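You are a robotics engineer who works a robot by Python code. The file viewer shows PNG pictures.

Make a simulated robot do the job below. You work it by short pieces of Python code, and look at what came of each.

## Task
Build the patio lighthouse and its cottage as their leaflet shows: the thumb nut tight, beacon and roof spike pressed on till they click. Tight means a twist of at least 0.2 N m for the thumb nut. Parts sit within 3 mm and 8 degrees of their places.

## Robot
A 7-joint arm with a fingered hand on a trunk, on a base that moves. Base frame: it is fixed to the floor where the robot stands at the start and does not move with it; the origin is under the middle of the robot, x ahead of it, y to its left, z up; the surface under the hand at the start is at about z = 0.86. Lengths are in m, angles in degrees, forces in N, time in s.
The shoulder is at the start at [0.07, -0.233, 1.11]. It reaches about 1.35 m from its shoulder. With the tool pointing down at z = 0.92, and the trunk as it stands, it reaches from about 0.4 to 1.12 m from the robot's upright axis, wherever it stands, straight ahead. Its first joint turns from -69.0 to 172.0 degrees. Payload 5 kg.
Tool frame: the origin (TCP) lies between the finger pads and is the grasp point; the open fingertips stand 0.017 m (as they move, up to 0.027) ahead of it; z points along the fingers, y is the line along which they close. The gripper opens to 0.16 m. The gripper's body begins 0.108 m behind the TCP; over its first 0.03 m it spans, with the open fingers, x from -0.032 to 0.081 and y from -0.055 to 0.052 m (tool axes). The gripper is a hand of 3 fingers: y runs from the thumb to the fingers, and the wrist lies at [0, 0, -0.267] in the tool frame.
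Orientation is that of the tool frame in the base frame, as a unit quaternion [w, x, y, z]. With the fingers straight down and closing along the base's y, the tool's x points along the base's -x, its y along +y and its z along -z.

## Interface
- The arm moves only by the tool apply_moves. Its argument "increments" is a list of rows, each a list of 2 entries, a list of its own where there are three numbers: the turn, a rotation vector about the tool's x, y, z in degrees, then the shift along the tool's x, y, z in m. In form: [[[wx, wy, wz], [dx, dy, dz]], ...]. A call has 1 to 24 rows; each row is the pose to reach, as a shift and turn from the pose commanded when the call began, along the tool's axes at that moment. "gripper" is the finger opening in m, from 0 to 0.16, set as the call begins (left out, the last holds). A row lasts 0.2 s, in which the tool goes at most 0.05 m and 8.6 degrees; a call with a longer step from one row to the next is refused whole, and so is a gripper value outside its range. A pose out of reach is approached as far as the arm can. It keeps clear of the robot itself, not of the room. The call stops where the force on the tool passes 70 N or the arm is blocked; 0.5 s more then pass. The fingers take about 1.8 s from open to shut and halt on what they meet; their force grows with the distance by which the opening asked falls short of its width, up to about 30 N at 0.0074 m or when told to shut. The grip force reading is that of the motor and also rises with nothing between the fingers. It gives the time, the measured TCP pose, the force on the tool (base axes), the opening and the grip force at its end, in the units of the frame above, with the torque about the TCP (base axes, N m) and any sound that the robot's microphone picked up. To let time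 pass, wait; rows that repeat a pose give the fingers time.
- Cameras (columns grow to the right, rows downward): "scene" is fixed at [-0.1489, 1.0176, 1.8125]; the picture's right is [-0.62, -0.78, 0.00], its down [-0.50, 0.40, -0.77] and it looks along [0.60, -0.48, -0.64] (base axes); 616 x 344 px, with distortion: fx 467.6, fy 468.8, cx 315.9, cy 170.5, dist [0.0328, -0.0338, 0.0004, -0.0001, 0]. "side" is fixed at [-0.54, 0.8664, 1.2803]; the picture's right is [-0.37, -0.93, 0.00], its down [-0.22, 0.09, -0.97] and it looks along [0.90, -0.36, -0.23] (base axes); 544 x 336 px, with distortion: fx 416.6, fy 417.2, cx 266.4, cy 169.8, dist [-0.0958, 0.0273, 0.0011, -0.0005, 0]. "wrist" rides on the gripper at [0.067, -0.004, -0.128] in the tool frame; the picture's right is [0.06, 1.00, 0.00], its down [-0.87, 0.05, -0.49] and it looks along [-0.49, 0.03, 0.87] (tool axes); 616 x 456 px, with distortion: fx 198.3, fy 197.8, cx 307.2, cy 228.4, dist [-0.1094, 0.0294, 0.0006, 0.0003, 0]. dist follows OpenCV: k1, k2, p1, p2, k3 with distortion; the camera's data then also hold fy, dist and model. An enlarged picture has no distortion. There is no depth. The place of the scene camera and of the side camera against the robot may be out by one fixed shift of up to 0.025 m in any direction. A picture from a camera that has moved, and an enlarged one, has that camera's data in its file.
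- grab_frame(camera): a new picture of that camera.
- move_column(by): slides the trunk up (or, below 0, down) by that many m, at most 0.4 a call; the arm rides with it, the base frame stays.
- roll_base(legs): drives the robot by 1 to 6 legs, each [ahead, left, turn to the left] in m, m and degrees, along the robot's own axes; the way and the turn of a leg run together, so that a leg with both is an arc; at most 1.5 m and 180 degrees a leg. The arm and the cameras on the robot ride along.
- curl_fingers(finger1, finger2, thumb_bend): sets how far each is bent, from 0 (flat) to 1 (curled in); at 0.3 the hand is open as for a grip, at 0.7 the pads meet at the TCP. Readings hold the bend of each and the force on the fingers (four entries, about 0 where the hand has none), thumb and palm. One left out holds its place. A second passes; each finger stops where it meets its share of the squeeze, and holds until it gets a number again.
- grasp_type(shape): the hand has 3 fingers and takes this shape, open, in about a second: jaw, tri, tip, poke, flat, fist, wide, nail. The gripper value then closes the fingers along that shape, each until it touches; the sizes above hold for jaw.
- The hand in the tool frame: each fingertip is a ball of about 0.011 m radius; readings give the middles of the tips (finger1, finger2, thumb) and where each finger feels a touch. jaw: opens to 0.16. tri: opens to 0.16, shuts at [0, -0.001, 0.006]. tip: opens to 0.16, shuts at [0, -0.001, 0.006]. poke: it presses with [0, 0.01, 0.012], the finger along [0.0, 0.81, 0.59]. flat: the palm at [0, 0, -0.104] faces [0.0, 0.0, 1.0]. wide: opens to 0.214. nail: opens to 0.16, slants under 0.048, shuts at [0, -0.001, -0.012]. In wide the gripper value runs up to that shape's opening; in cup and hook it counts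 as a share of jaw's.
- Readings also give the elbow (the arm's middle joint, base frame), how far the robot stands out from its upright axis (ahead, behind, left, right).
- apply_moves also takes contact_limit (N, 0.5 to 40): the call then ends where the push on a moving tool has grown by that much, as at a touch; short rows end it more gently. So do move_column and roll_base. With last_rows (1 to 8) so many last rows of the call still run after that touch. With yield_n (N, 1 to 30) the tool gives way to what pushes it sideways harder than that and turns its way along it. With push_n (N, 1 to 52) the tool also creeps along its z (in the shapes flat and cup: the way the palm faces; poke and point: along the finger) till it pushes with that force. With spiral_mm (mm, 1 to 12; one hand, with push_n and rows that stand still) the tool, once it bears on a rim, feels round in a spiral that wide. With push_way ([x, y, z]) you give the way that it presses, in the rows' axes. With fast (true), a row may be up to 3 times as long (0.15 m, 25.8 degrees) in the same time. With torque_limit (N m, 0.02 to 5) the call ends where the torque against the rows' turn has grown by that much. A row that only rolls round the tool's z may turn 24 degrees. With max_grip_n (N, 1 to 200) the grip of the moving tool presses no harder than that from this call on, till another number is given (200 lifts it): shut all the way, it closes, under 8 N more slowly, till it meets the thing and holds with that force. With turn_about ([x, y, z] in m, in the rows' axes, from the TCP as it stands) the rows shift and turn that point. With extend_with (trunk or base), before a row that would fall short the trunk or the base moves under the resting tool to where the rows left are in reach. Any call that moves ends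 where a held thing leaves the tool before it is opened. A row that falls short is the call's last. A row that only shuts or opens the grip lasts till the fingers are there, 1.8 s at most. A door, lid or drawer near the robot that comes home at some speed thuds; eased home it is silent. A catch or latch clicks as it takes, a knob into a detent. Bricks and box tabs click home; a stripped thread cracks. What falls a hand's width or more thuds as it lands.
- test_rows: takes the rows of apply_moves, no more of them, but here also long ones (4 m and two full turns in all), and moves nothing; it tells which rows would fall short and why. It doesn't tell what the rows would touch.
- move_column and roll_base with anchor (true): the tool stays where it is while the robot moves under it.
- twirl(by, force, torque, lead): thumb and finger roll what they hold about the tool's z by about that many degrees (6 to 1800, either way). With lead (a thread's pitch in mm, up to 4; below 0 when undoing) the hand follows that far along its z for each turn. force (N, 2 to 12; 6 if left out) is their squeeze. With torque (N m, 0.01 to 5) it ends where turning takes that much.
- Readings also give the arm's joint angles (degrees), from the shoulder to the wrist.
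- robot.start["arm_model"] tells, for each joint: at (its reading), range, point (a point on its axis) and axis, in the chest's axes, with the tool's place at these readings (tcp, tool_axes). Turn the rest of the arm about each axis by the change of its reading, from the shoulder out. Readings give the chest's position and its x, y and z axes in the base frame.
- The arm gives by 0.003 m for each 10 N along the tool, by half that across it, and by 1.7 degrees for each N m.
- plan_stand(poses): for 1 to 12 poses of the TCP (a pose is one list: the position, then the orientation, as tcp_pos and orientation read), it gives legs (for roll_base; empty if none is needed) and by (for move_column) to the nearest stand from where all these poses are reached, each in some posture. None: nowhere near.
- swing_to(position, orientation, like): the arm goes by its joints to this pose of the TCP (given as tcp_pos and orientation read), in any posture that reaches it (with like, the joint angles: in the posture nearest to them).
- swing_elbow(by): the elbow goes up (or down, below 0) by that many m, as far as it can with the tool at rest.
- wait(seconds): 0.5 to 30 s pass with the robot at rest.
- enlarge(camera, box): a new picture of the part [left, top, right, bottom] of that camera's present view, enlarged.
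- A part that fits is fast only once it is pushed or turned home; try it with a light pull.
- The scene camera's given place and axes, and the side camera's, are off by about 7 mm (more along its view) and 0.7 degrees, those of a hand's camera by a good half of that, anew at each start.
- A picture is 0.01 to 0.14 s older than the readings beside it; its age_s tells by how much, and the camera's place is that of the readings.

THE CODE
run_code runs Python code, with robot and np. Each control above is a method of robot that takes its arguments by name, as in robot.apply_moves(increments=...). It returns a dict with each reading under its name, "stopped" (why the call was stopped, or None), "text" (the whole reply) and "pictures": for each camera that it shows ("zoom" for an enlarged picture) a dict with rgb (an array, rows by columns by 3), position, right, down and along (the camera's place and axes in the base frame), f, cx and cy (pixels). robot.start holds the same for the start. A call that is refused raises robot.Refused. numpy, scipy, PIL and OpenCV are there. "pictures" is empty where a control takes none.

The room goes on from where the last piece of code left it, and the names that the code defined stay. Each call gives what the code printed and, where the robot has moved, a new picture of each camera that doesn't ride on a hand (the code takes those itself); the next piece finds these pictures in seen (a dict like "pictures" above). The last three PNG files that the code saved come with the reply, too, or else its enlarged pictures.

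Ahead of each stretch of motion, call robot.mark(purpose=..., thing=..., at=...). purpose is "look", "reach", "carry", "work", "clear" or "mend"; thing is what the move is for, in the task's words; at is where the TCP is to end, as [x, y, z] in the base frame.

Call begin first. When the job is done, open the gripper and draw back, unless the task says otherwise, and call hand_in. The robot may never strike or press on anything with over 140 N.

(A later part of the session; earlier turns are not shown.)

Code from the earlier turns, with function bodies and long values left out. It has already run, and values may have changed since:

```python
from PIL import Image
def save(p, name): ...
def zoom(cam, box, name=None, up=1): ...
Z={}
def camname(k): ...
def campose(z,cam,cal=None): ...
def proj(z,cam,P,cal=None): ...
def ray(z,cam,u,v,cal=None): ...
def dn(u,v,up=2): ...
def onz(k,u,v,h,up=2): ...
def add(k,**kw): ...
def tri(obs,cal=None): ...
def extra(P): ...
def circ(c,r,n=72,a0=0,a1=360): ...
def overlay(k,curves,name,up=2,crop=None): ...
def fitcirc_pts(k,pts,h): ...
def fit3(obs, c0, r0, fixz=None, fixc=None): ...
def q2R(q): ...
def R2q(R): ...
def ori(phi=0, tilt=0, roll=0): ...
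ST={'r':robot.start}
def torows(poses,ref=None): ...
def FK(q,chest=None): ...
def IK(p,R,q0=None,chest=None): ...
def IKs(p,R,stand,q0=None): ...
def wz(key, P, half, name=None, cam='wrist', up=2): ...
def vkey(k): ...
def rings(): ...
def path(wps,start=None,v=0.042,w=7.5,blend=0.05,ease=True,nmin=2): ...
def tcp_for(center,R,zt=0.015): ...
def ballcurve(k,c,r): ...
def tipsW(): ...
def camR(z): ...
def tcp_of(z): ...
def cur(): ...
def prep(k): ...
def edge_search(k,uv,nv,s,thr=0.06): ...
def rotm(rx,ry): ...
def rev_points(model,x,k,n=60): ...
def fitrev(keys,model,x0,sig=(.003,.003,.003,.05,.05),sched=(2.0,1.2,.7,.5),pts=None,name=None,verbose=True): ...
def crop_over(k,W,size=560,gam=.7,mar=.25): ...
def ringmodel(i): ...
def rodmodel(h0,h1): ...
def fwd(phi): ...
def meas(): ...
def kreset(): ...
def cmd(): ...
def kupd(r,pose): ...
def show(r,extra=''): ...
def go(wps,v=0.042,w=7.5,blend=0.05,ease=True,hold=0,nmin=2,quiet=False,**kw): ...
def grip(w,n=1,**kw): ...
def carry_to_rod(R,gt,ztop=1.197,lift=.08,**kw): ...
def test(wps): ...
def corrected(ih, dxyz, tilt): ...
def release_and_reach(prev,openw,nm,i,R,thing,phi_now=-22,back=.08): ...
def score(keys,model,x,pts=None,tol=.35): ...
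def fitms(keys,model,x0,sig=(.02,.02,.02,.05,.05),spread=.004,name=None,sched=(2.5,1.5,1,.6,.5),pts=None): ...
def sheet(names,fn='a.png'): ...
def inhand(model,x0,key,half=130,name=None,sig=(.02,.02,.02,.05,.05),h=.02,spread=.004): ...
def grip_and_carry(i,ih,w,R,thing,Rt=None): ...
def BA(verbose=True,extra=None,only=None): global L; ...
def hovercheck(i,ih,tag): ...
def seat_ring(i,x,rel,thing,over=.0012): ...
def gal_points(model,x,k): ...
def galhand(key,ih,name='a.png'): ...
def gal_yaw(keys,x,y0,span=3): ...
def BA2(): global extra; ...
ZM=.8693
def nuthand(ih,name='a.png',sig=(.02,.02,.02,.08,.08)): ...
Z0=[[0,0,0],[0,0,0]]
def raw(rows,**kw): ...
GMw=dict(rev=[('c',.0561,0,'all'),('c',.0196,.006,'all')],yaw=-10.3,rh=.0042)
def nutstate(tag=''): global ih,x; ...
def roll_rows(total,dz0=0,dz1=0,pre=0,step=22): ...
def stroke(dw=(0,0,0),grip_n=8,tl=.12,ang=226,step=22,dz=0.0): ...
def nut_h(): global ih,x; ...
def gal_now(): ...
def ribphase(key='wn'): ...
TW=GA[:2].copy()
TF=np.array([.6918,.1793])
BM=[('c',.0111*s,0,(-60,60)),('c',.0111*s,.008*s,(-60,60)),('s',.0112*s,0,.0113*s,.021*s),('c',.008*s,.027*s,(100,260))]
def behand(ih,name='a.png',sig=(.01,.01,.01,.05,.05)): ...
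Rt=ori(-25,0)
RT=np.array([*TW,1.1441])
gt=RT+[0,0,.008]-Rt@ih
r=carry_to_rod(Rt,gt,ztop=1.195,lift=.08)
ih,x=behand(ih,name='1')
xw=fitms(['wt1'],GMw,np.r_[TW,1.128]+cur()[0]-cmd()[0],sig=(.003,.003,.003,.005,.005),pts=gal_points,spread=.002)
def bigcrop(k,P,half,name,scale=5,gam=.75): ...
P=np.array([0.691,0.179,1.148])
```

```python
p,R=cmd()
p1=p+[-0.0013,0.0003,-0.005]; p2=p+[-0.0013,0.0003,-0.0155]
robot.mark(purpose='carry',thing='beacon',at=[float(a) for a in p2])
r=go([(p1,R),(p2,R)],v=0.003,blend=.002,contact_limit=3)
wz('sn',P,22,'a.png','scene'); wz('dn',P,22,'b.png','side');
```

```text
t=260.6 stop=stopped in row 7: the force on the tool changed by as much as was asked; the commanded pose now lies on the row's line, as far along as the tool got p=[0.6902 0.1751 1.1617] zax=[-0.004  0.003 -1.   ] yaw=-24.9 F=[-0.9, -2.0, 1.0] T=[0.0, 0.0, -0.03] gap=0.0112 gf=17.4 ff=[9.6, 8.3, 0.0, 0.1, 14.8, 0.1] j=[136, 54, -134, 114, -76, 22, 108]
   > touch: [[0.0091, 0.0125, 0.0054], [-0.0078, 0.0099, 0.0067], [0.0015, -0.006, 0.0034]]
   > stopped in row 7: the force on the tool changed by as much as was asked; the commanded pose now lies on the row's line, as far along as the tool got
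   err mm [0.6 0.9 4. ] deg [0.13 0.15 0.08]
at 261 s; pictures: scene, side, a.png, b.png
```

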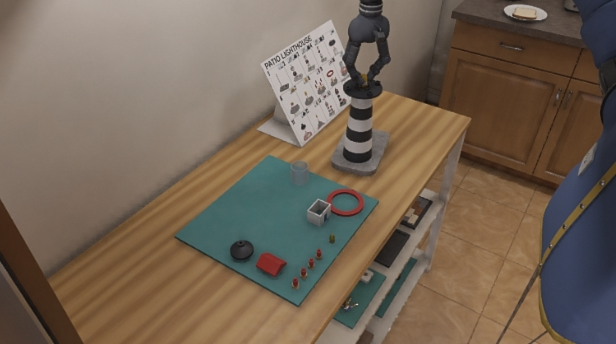

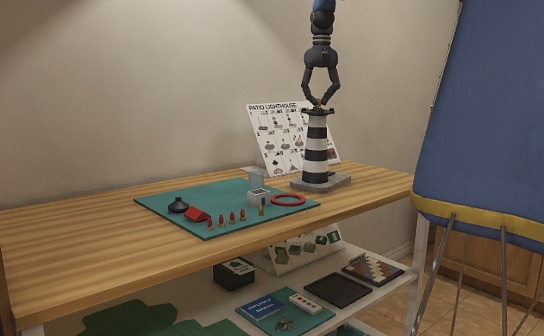

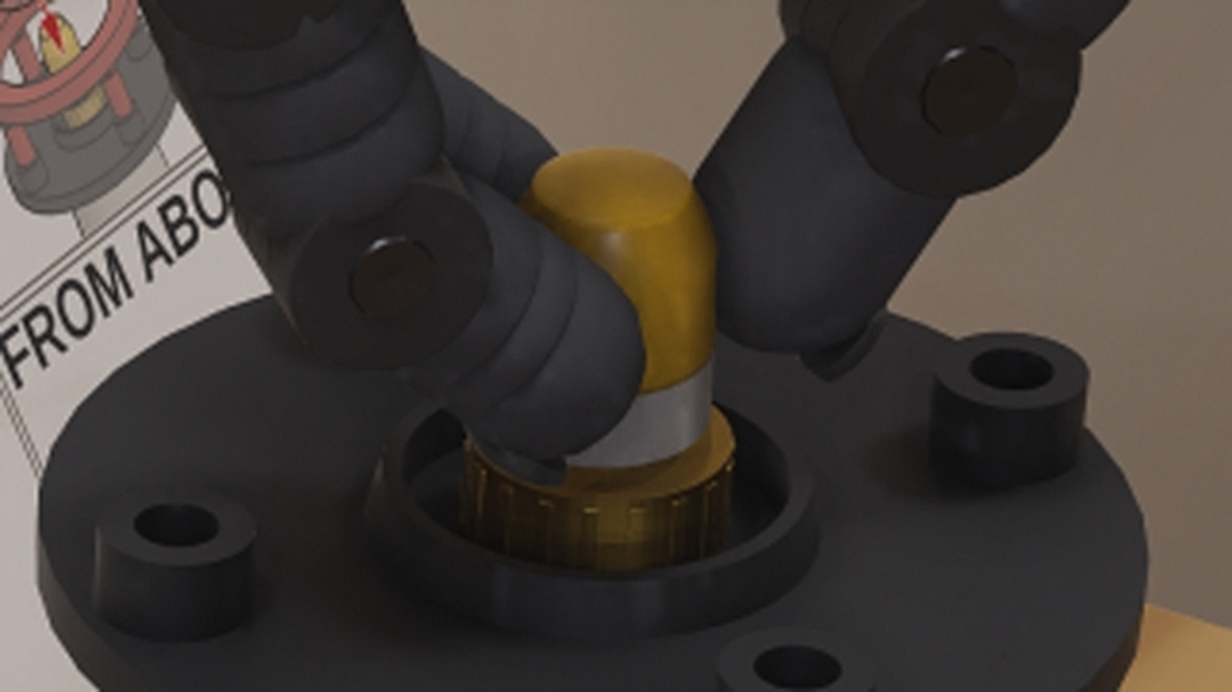

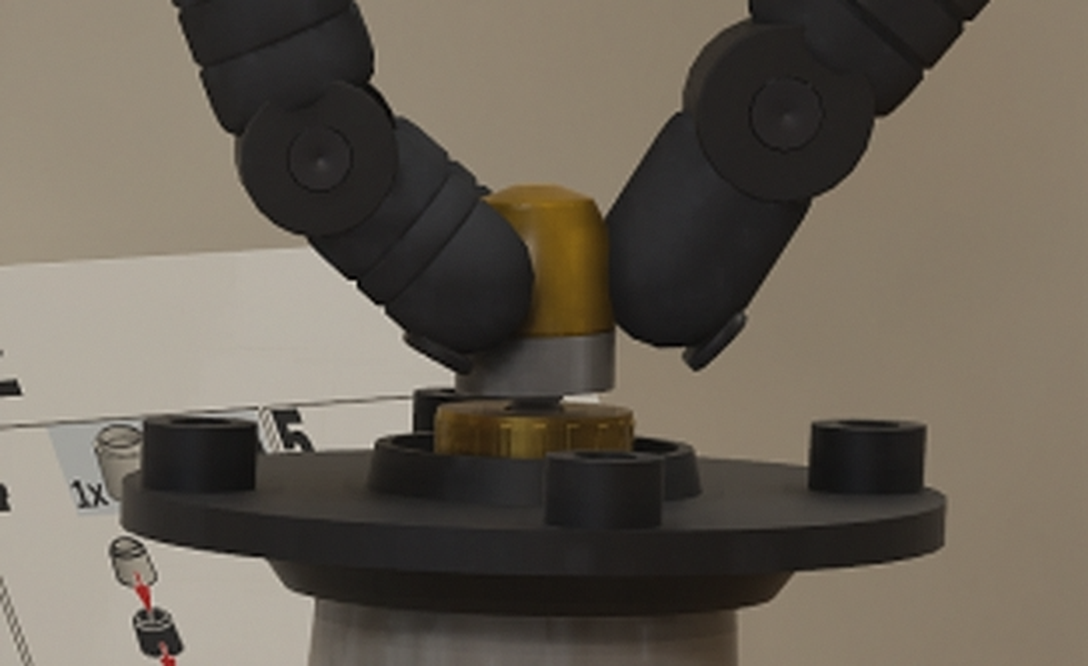

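```python
p,R=cmd()
robot.mark(purpose='work',thing='beacon',at=[float(a) for a in p+[0,0,-0.003]])
r=raw([Z0]*5,push_n=14)
wz('sn',P,22,'a.png','scene'); wz('dn',P,22,'b.png','side');
```

```text
t=261.8 stop=None p=[0.6899 0.1742 1.1593] zax=[-0.002  0.006 -1.   ] yaw=-24.9 F=[0.32, -2.54, 10.19] T=[0.05, 0.03, -0.01] gap=0.0117 gf=20.2 ff=[11.2, 9.2, 0.1, 0.0, 21.7, 0.0] j=[136, 54, -133, 114, -76, 21, 108]
   > touch: [[0.0093, 0.0113, 0.005], [-0.0082, 0.0114, 0.0041], [0.0007, -0.0062, 0.0046]]
   > heard: snap
at 262 s; pictures: scene, side, a.png, b.png
```

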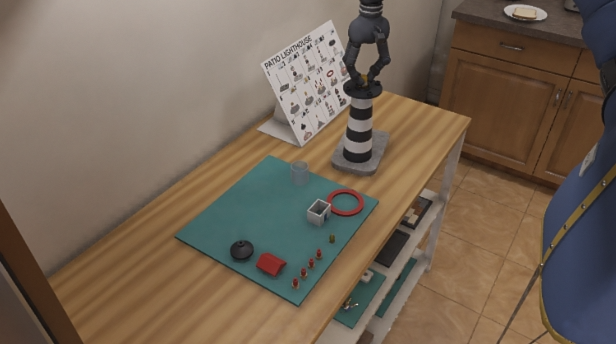

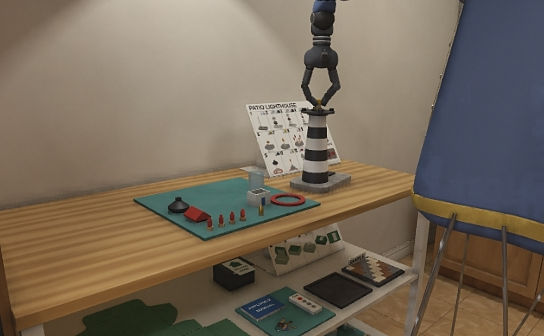

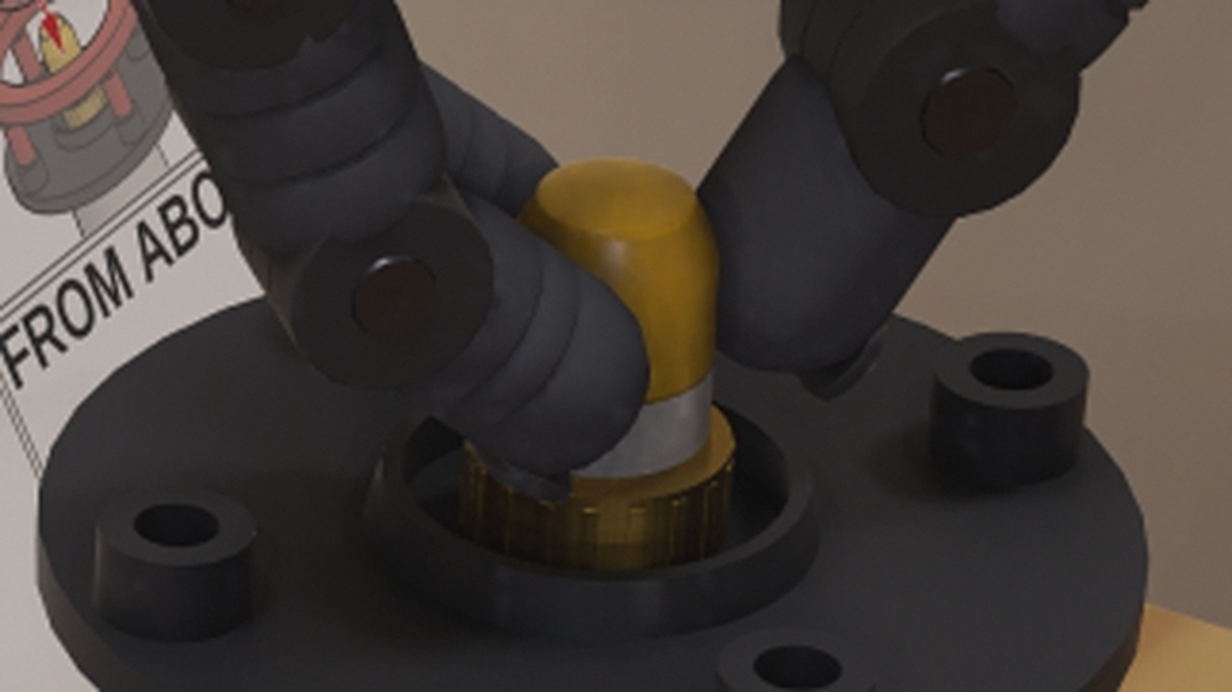

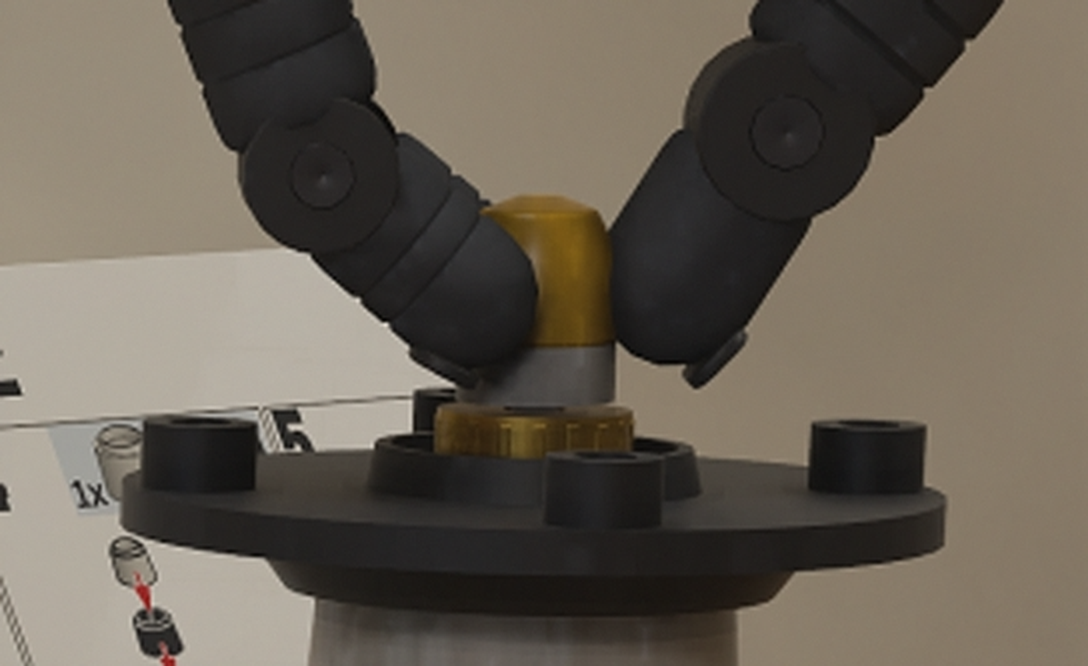

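```python
p,R=cmd()
robot.mark(purpose='work',thing='beacon',at=[float(a) for a in p+[0,0,0.001]])
r=raw([[[0,0,0],[0,0,-d]] for d in (.0015,.003,.004,.004,.004)])
wz('dn',P,22,'b.png','side');
```

```text
t=262.8 stop=None p=[0.6903 0.1746 1.1602] zax=[-0.004  0.003 -1.   ] yaw=-25.0 F=[-1.48, -2.93, 5.24] T=[0.05, -0.02, -0.01] gap=0.0117 gf=18.9 ff=[10.9, 8.8, 0.1, 0.0, 18.5, 0.0] j=[136, 54, -133, 114, -76, 22, 108]
   > touch: [[0.0088, 0.0105, 0.0049], [-0.0078, 0.011, 0.004], [0.0005, -0.0062, 0.0039]]
at 263 s; pictures: scene, side, b.png
```

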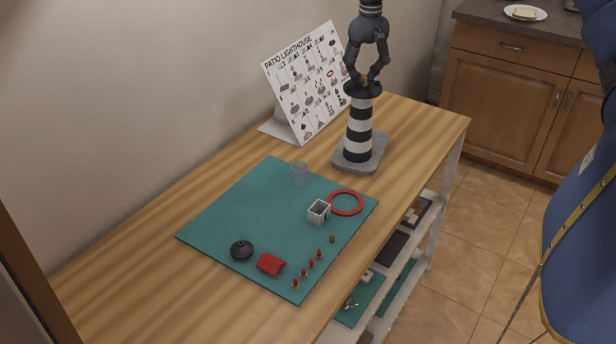

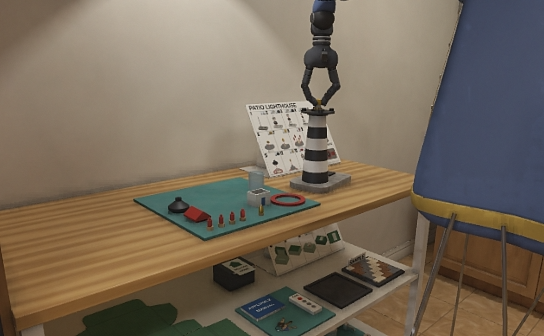

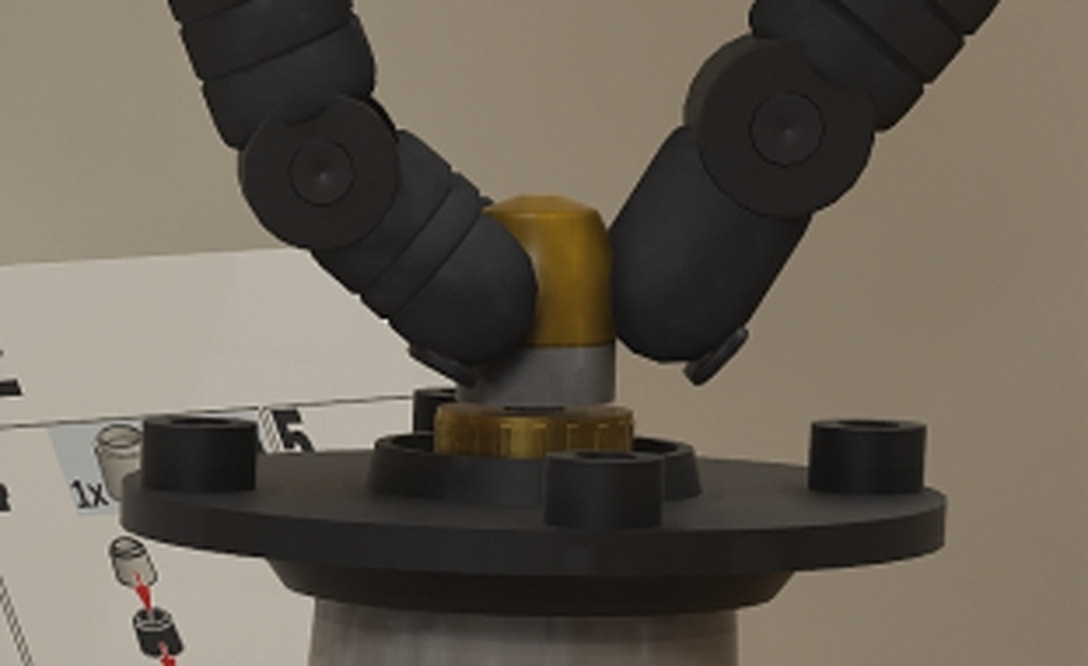

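```python
r=raw([[[0,0,0],[0,0,-d]] for d in (.002,.0037,.0037,.0037)])
wz('dn',P,22,'b.png','side');
```

```text
t=263.7 stop=None p=[0.6896 0.1744 1.1603] zax=[-0.004  0.003 -1.   ] yaw=-25.0 F=[1.06, -0.5, -2.83] T=[0.02, -0.02, 0.04] gap=0.0117 gf=17.8 ff=[10.1, 8.7, 0.0, 0.0, 13.9, 0.0] j=[136, 54, -133, 114, -77, 22, 108]
   > touch: [[0.0086, 0.0113, 0.0051], [-0.0086, 0.0105, 0.0058], [0.0008, -0.0065, 0.0038]]
at 264 s; pictures: scene, side, b.png
```

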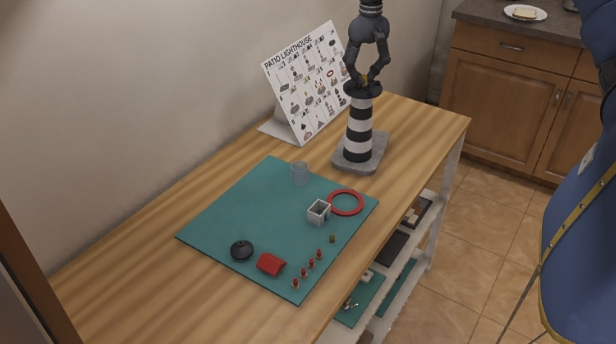

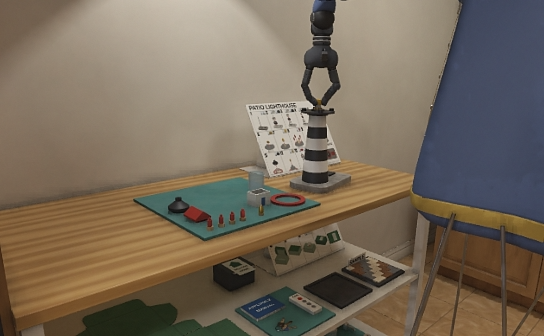

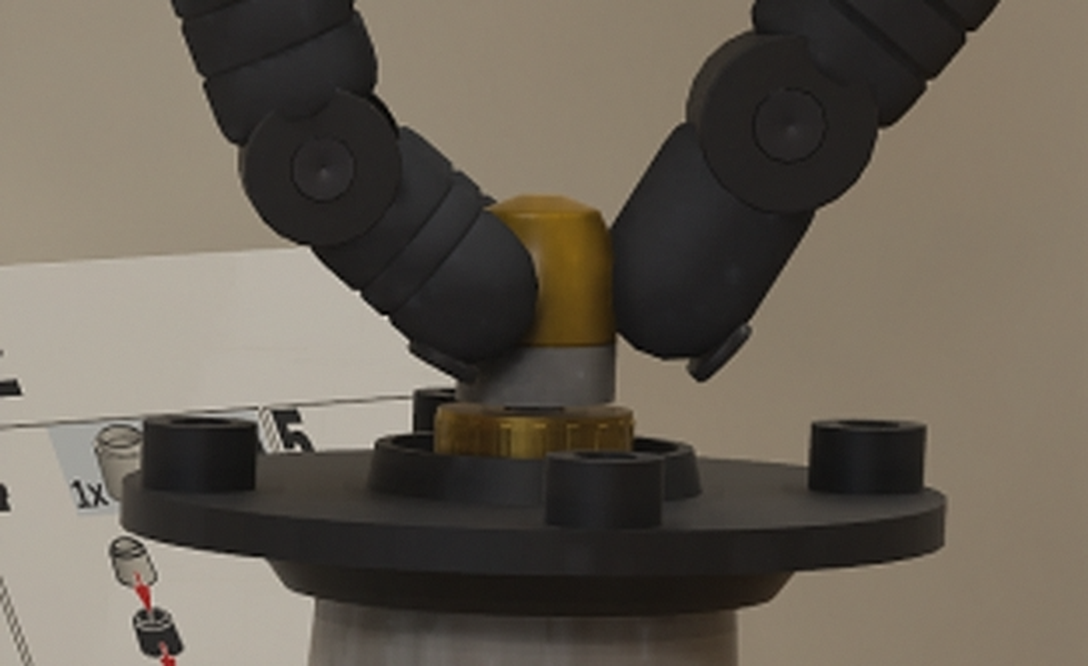

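```python
print(ST['r']['text'])
p,R=cmd()
robot.mark(purpose='clear',thing='beacon',at=[float(a) for a in p+[0,0,.06]])
grip(0.032)
print(ST['r']['fingertips'])
POST={1:np.array([0.445,0.5312]),2:np.array([0.4334,0.5641]),3:np.array([0.4219,0.5969]),4:np.array([0.4097,0.6293])}
Rp=ori(100); ihp=np.array([0.008,0.0012,0.0])
tgt=np.r_[POST[4],0.94]-Rp@ihp
p,R=cmd()
wps=[(p+[0,0,.065],R),(np.array([0.60,0.33,1.20]),ori(25)),(tgt+[0,0,.07],Rp),(tgt,Rp)]
test(wps)
```

```text
clock: 263.7
tcp_pos: [0.6886, 0.1748, 1.1594]
orientation: [-0.002, 0.217, 0.976, 0.001]
wrist_force: [1.4, -0.2, -3.9]
mean force: [1.06, -0.5, -2.83]
wrist_torque: [0.02, -0.02, 0.04]
finger_gap: 0.0117
grasp_force: 17.8
shape: jaw
bend: [0.67, 0.68, 0.68]
finger forces: [10.1, 8.7, 0.0, 0.0, 13.9, 0.0]
fingertips: [[0.0149, 0.0162, 0.0047], [-0.0145, 0.0137, 0.0047], [0.0003, -0.0151, 0.0033]]
touch: [[0.0086, 0.0113, 0.0051], [-0.0086, 0.0105, 0.0058], [0.0008, -0.0065, 0.0038]]
joint angles: [136.2, 54.0, -133.2, 113.8, -76.6, 21.5, 107.7]
elbow: [0.5225, -0.2184, 1.5967]
joints allow a turn about the tool's z of: [60.0, -280.0]
trunk travel left (down, up): [-0.751, 0.189]
robot x, y, heading: [-0.1021, 0.1943, 30.2]
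stands out: [0.744, 0.28, 0.28, 0.78]
chest position: [-0.0932, 0.1889, 1.3589]
chest axes: [[0.8627, 0.5057, -0.004], [-0.5056, 0.8627, 0.0053], [0.0061, -0.0026, 1.0]]
t=265.1 stop=None p=[0.6898 0.1754 1.1623] zax=[-0.004  0.003 -1.   ] yaw=-25.0 F=[0.83, -0.52, -1.29] T=[0.02, -0.03, 0.01] gap=0.0328 gf=0.1 ff=[0.0, 0.0, 0.1, 0.0, 0.0, 0.1] j=[136, 54, -133, 114, -77, 22, 108]
[[0.0148, 0.0274, 0.0056], [-0.0156, 0.0271, 0.0058], [-0.0004, -0.027, 0.0055]]
every row is in reach
fingertips at the last pose, as now bent (base frame): [[0.384, 0.617, 0.934], [0.379, 0.647, 0.934], [0.435, 0.642, 0.935]]
at 265 s; pictures: scene, side
```

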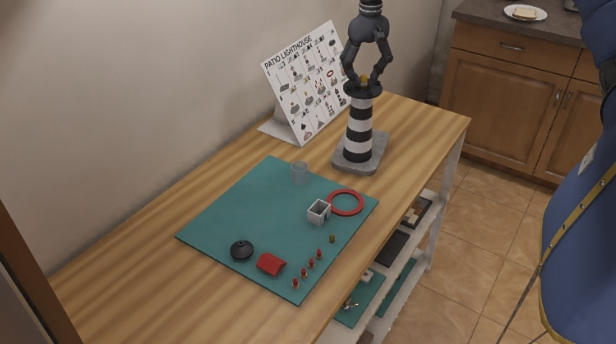

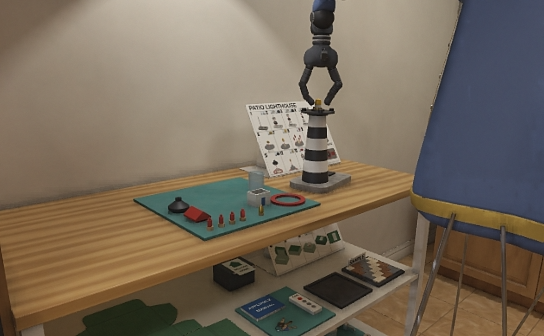

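```python
robot.mark(purpose='reach',thing='post',at=[float(a) for a in np.r_[tgt[:2],0.898]])
r=go(wps,blend=.06)
wz('wp',np.r_[POST[4],0.89],50,'a.png'); wz('sp',np.r_[POST[4],0.90],22,'b.png','scene'); wz('dp',np.r_[POST[4],0.90],22,'c.png','side');
```

```text
t=270.6 stop=None p=[0.4094 0.6352 0.9394] zax=[ 0.001 -0.    -1.   ] yaw=99.9 F=[0.3, -0.6, 1.0] T=[-0.03, 0.02, -0.02] gap=0.0319 gf=0.0 ff=[0.1, 0.1, 0.0, 0.0, 0.1, 0.0] j=[112, 2, -126, 104, -52, 13, 31]
   err mm [-0.  -1.7 -0.5] deg [-0.01 -0.03 -0.06]
at 271 s; pictures: scene, side, a.png, b.png, c.png
```

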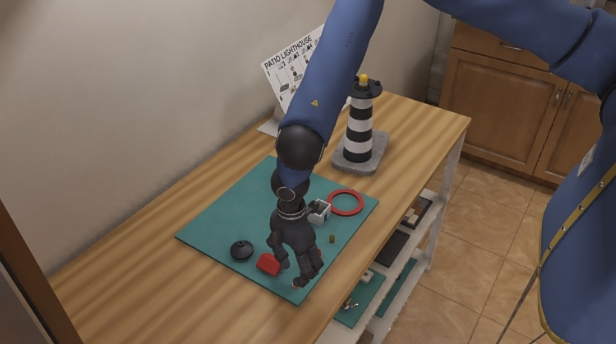

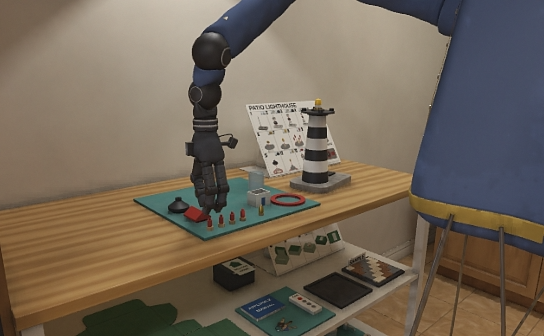

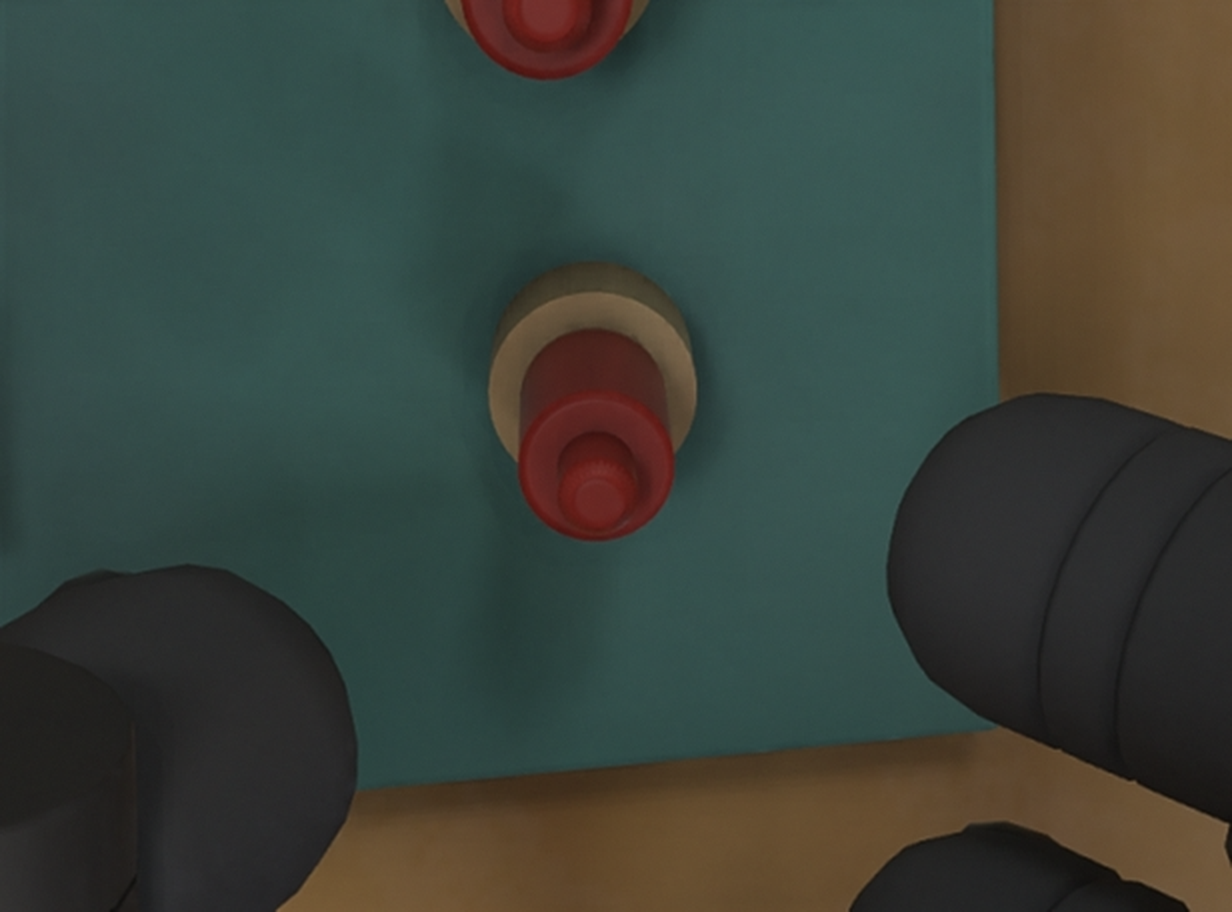

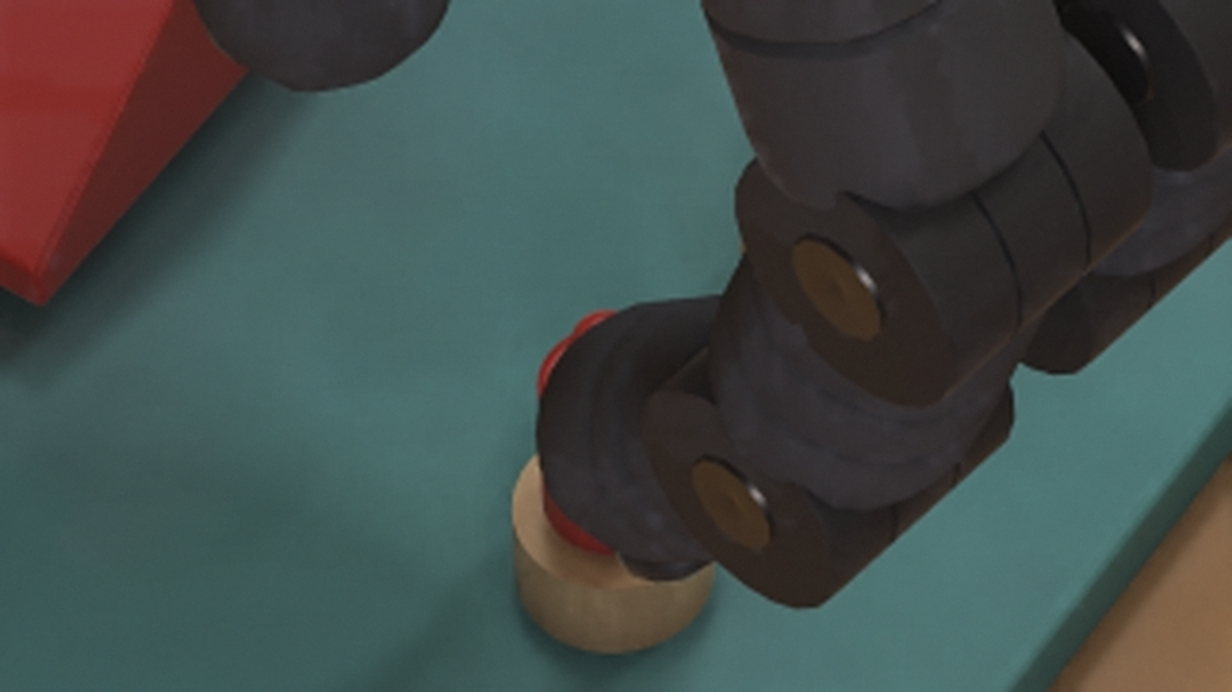

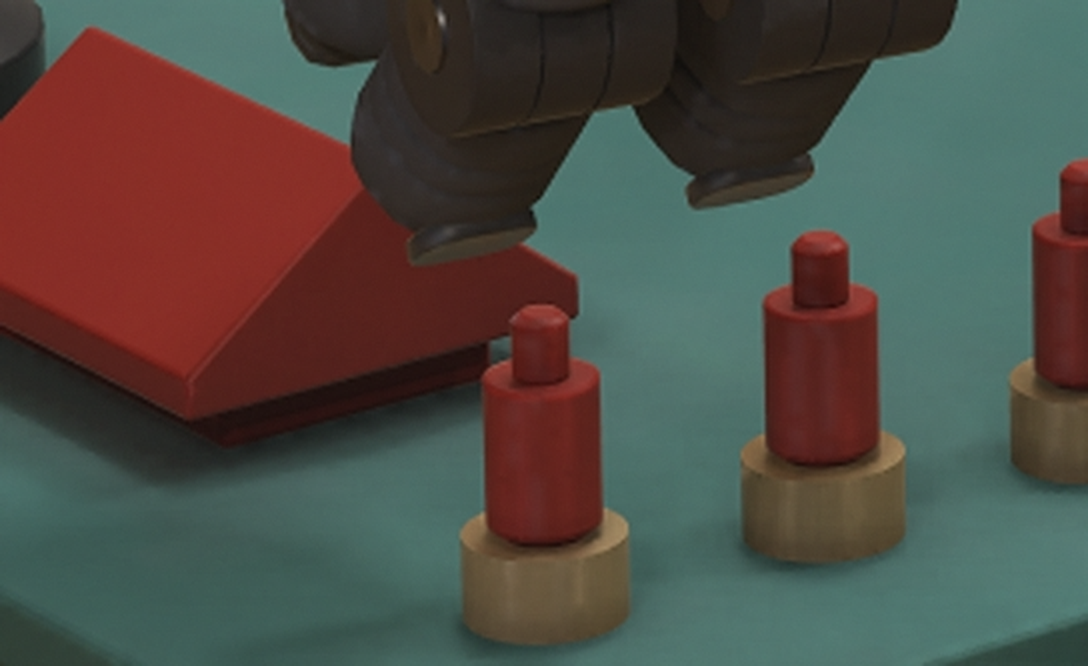

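```python
HM=[('c',.0085,.0085,(-130,130)),('c',.0085,0,(-70,70)),('c',.0058,.0271,(90,270)),('s',.0059,.0105,.0059,.027),('c',.0057,.0098,(-70,70))]
x=fitms(['wp'],HM,np.r_[POST[4],ZM],sig=(.005,.005,.001,.001,.001),spread=.002,sched=(1.5,1,.5,.3),name='a.png')
p,R=cur(); print('in tool',R.T@(x[:3]-p), 'cur-cmd',p-cmd()[0])
for k in ['wp','dp']:
    print(k,Z[k]['rgb'].shape)
```

```text
fit ['wp'] [0.4116 0.6282 0.8685] tilt [0. 0.] score 1.0
in tool [0.0061 0.0001 0.0714] cur-cmd [ 0.0012 -0.0014  0.0004]
wp (456, 616, 3)
dp (333, 544, 3)
at 271 s; pictures: a.png
```

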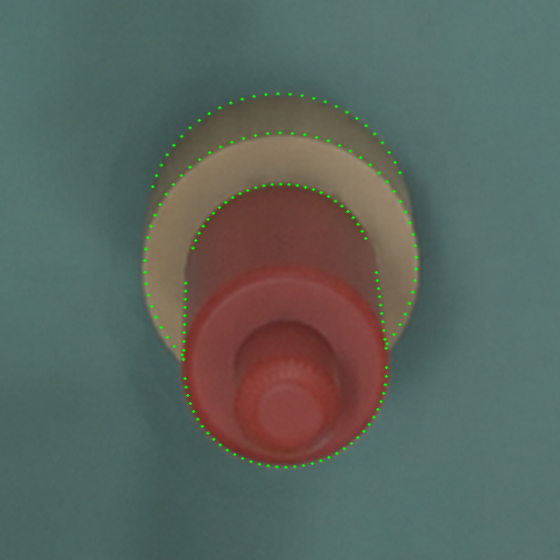

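```python
ih=R.T@(x[:3]-p); want=np.array([0.0087,0.0006,0.027])
pc,Rc=cmd(); pg=pc+Rc@(ih-want)
r=go([(np.r_[pg[:2],pc[2]-.015],Rp),(pg,Rp)],v=.02,blend=.01,gripper=0.016)
def posthand(x0,model,name='a.png',sig=(.005,.005,.001,.001,.001),half=45):
    p,R=cur(); wz('wp',p+R@x0+[0,0,.014],half,None); x=fitms(['wp'],model,p+R@x0,sig=sig,spread=.002,sched=(1.5,1,.5,.3),name=name); ih=R.T@(x[:3]-p)
    print('post bottom in tool',ih,'axis in tool',R.T@rotm(*x[3:])[:,2]); return ih,x
ih,x=posthand(want,HM); Image.fromarray(Z['wp']['rgb']).resize((1232,912),Image.LANCZOS).save('b.png'); print(ST['r']['fingertips'])
```

```text
t=271.9 stop=None p=[0.4095 0.6384 0.8949] zax=[ 0.001  0.    -1.   ] yaw=100.3 F=[-0.5, 0.4, -0.2] T=[-0.01, -0.01, 0.0] gap=0.0149 gf=0.0 ff=[0.0, 0.1, 0.0, 0.1, 0.0, 0.1] j=[109, 1, -128, 102, -50, 10, 30]
   err mm [ 0.   0.  -0.1] deg [ 0.01 -0.01  0.11]
fit ['wp'] [0.4111 0.6276 0.8678] tilt [ 0. -0.] score 0.98
post bottom in tool [0.0094 0.0008 0.0271] axis in tool [ 0.0007  0.0002 -1.    ]
[[0.0149, 0.0177, 0.0059], [-0.0145, 0.018, 0.0057], [-0.0002, -0.0197, 0.0051]]
at 272 s; pictures: scene, side, a.png, b.png
```

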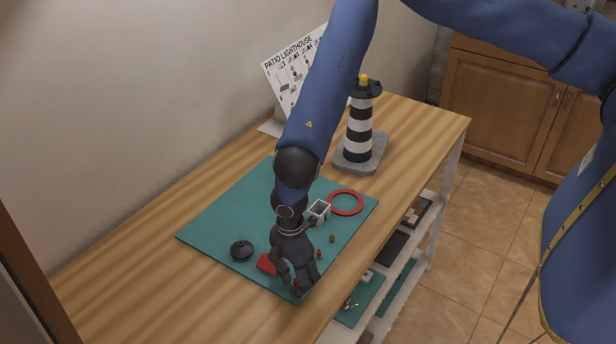

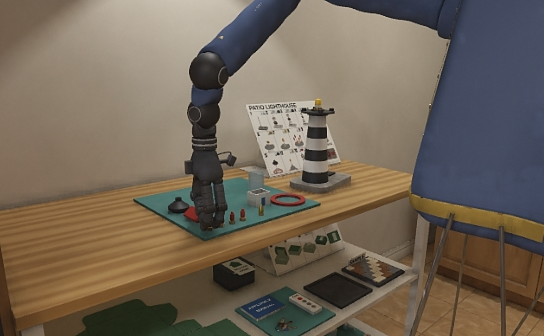

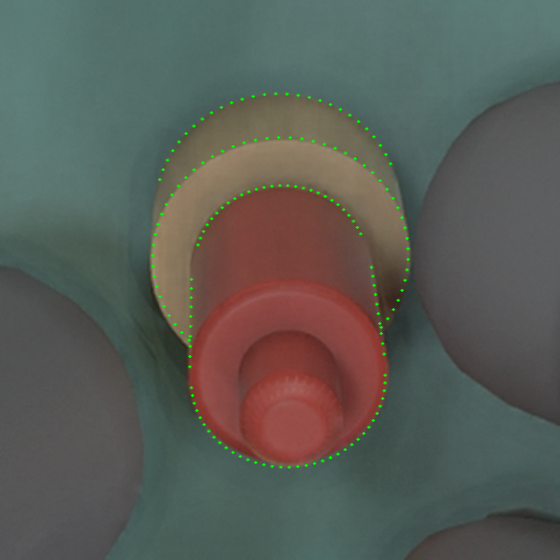

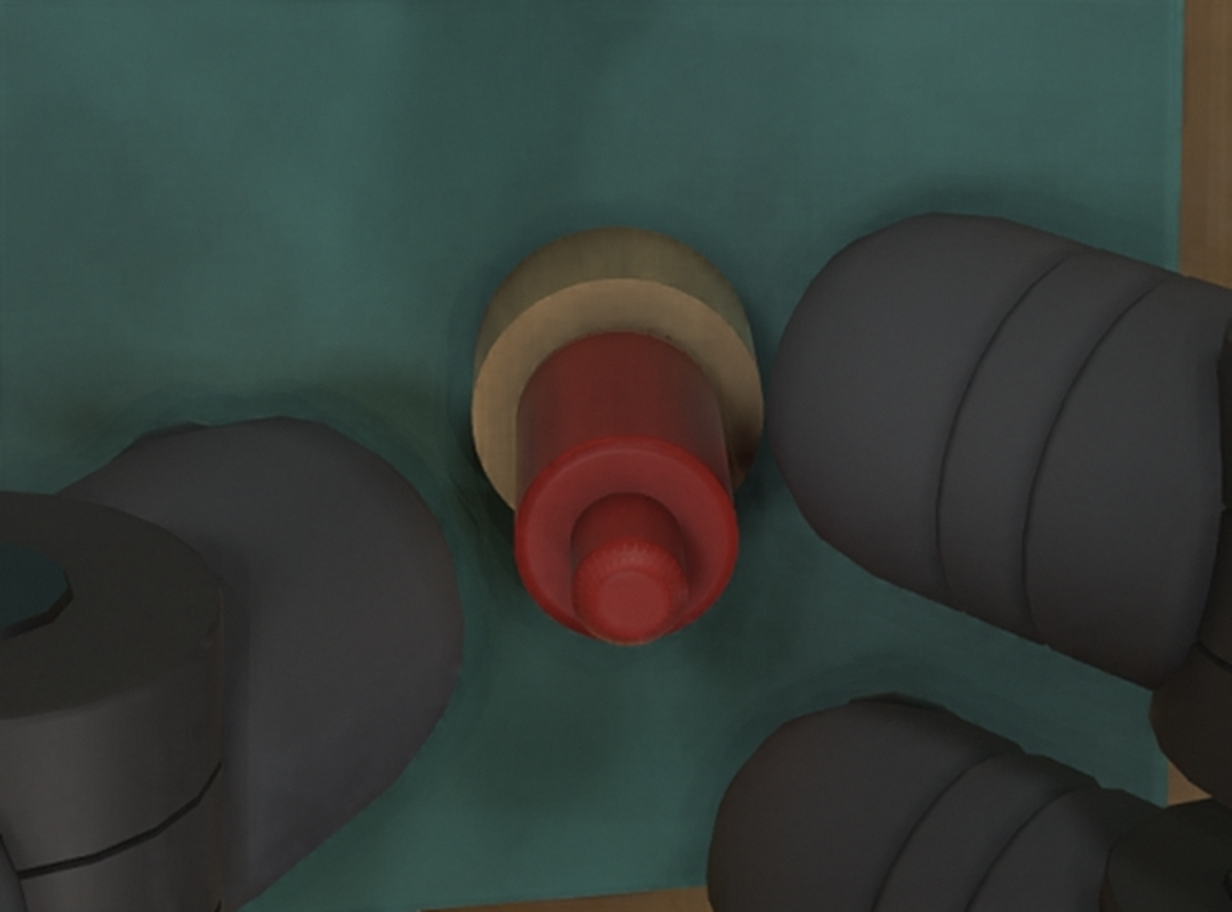

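```python
r=grip(0.003,n=2); print(r['fingertips'])
PM=[('c',.0058,.0271,(100,260)),('s',.0059,.0105,.0059,.027),('c',.0057,.0098,(-70,70))]
ih,x=posthand(ih,PM,sig=(.005,.005,.001,.1,.1)); Image.fromarray(Z['wp']['rgb']).resize((1232,912),Image.LANCZOS).save('b.png')
```

```text
t=273.2 stop=None p=[0.4097 0.6381 0.895 ] zax=[ 0.001  0.001 -1.   ] yaw=100.3 F=[0.04, -0.15, 0.16] T=[0.0, 0.01, -0.03] gap=0.0014 gf=29.5 ff=[20.0, 0.1, 0.0, 0.1, 25.0, 0.0] j=[109, 1, -128, 102, -50, 10, 30]
   > touch: [[0.0105, 0.0081, 0.0061], -, [0.0025, -0.0016, 0.0038]]
[[0.0147, 0.0145, 0.0069], [-0.0156, 0.001, 0.0021], [-0.0007, -0.0087, 0.0032]]
Traceback (most recent call last):
  File "code101", line 3, in <module>
    ih,x=posthand(ih,PM,sig=(.005,.005,.001,.1,.1)); Image.fromarray(Z['wp']['rgb']).resize((1232,912),Image.LANCZOS).save('b.png')
         ~~~~~~~~^^^^^^^^^^^^^^^^^^^^^^^^^^^^^^^^^^
  File "code100", line 5, in posthand
    p,R=cur(); wz('wp',p+R@x0+[0,0,.014],half,None); x=fitms(['wp'],model,p+R@x0,sig=sig,spread=.002,sched=(1.5,1,.5,.3),name=name); ih=R.T@(x[:3]-p)
        ~~~^^
  File "code22", line 7, in cur
    def cur(): return tcp_of(robot.grab_frame(camera='wrist')['pictures']['wrist'])
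                      ~~~~~~^^^^^^^^^^^^^^^^^^^^^^^^^^^^^^^^^^^^^^^^^^^^^^^^^^^^^^^
  File "code22", line 6, in tcp_of
    R=camR(z)@RM.T; return np.array(z['position'])-R@PM, R
                                                   ~^~~
ValueError: setting an array element with a sequence. The requested array has an inhomogeneous shape after 1 dimensions. The detected shape was (3,) + inhomogeneous part.
at 273 s; pictures: scene, side
```

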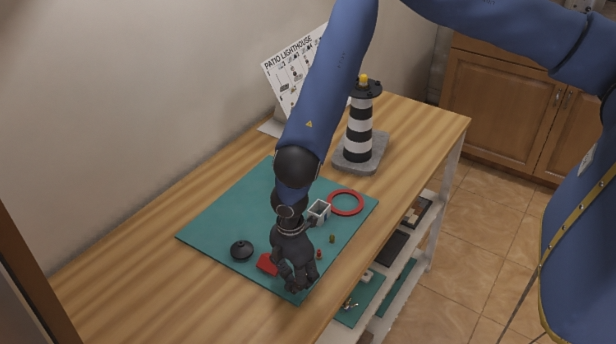

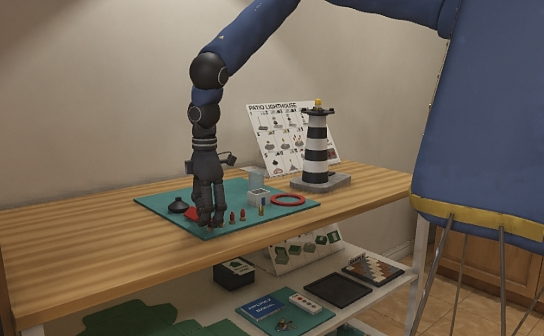

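```python
POM=PM
for k in ['wp','wn','wb']:
    p_,R_=Z[k]['tcp']; print(R_.T@(np.array(Z[k]['position'])-p_))
p_,R_=Z['wn']['tcp']; PM=R_.T@(np.array(Z['wn']['position'])-p_)
ih,x=posthand(ih,POM,sig=(.005,.005,.001,.1,.1)); Image.fromarray(Z['wp']['rgb']).resize((1232,912),Image.LANCZOS).save('b.png')
wz('sp',np.r_[POST[4],0.89],22,'c.png','scene');
```

```text
[ 0.0666 -0.0044 -0.128 ]
[ 0.0666 -0.0044 -0.128 ]
[ 0.0666 -0.0044 -0.128 ]
fit ['wp'] [0.4105 0.6277 0.8678] tilt [ 0.8 -4. ] score 0.74
post bottom in tool [0.0088 0.0014 0.0271] axis in tool [ 0.0008  0.0714 -0.9974]
at 273 s; pictures: a.png, b.png, c.png
```

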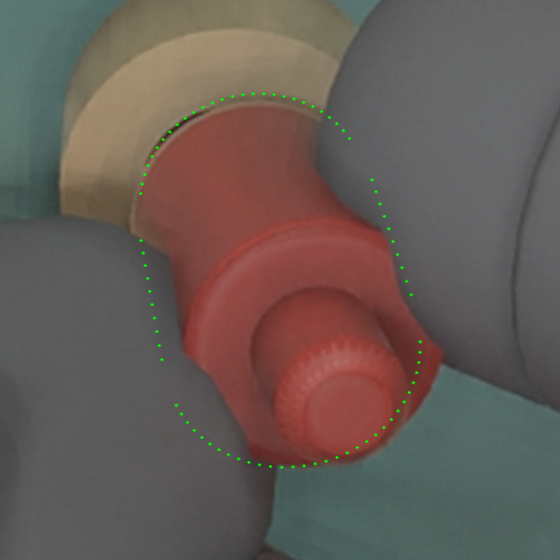

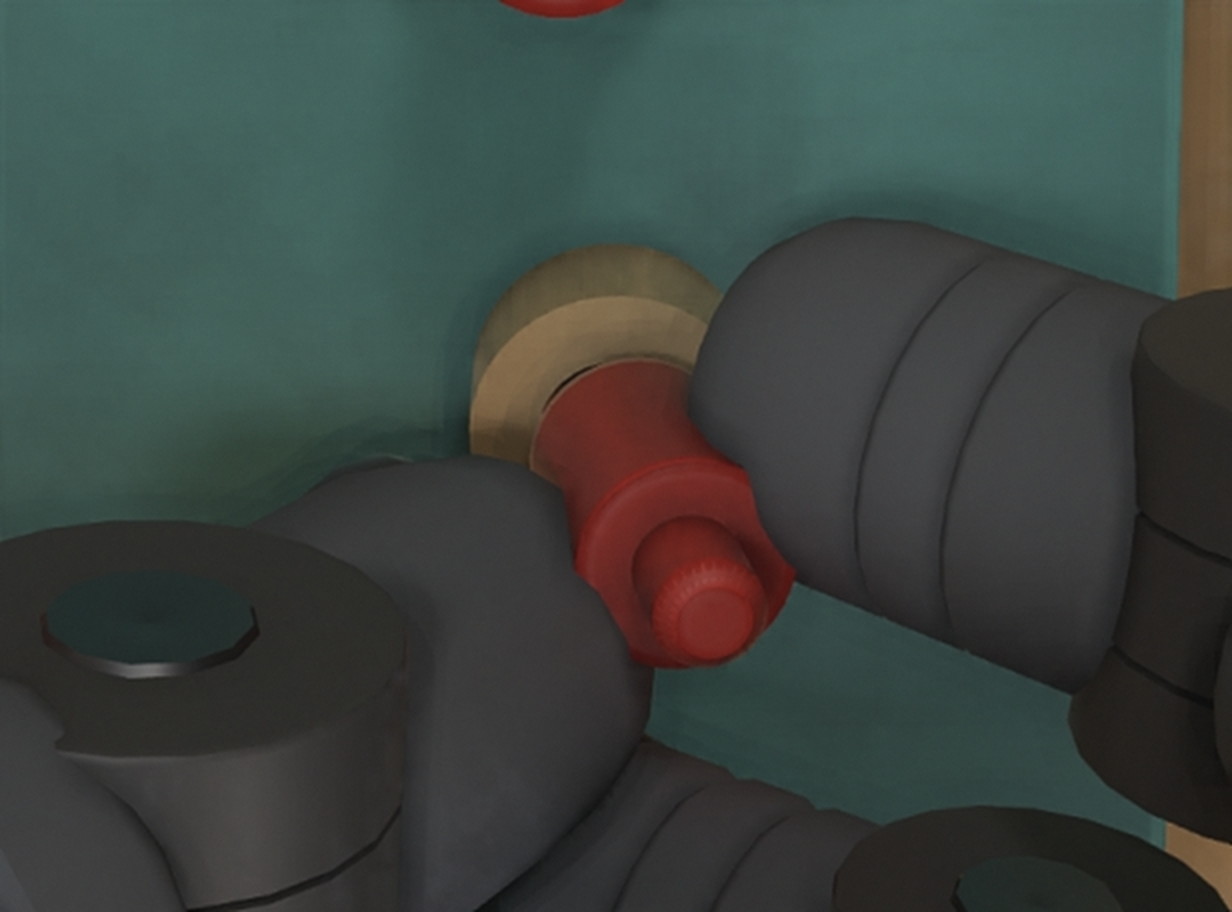

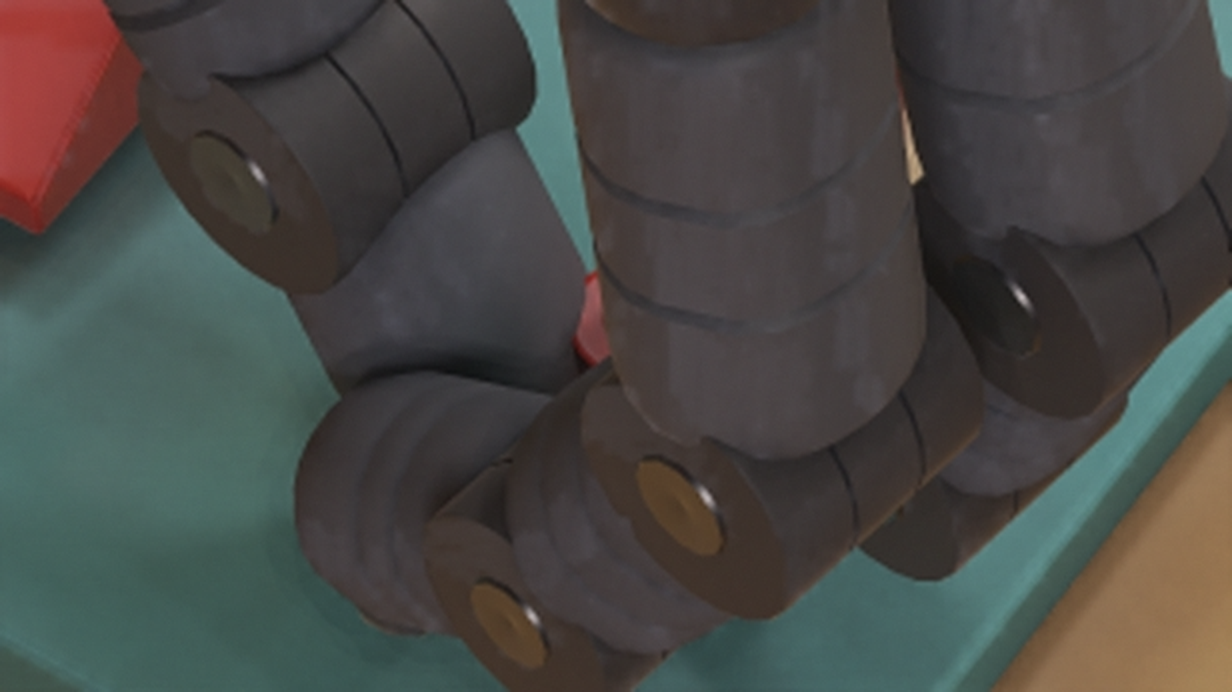

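```python
r=raw([Z0]*3,max_grip_n=6); print(r['fingertips'])
POM=[('c',.0056,.0272,(-50,50)),('c',.0029,.0275,(-80,80)),('c',.0029,.0322,(110,250)),('c',.0018,.0334,'all'),('c',.0057,.0098,(-60,30))]
ih,x=posthand(ih,POM,sig=(.005,.005,.001,.2,.2)); Image.fromarray(Z['wp']['rgb']).resize((1232,912),Image.LANCZOS).save('b.png')
```

```text
t=274.3 stop=None p=[0.4095 0.6384 0.8953] zax=[ 0.001  0.001 -1.   ] yaw=100.3 F=[0.16, -0.72, 0.04] T=[-0.06, 0.01, 0.0] gap=0.0001 gf=6.4 ff=[6.4, 0.1, 0.0, 0.0, 6.5, 0.0] j=[109, 1, -128, 102, -50, 10, 30]
   > touch: [[0.011, 0.0074, 0.0079], -, [0.0052, -0.003, 0.0059]]
[[0.0147, 0.0145, 0.0069], [-0.0147, 0.0055, 0.004], [-0.0003, -0.0111, 0.0049]]
fit ['wp'] [0.4117 0.6272 0.8721] tilt [ 3.3 -3.6] score 0.96
post bottom in tool [0.01   0.0004 0.0232] axis in tool [ 0.0447  0.072  -0.9964]
at 274 s; pictures: scene, side, a.png, b.png
```

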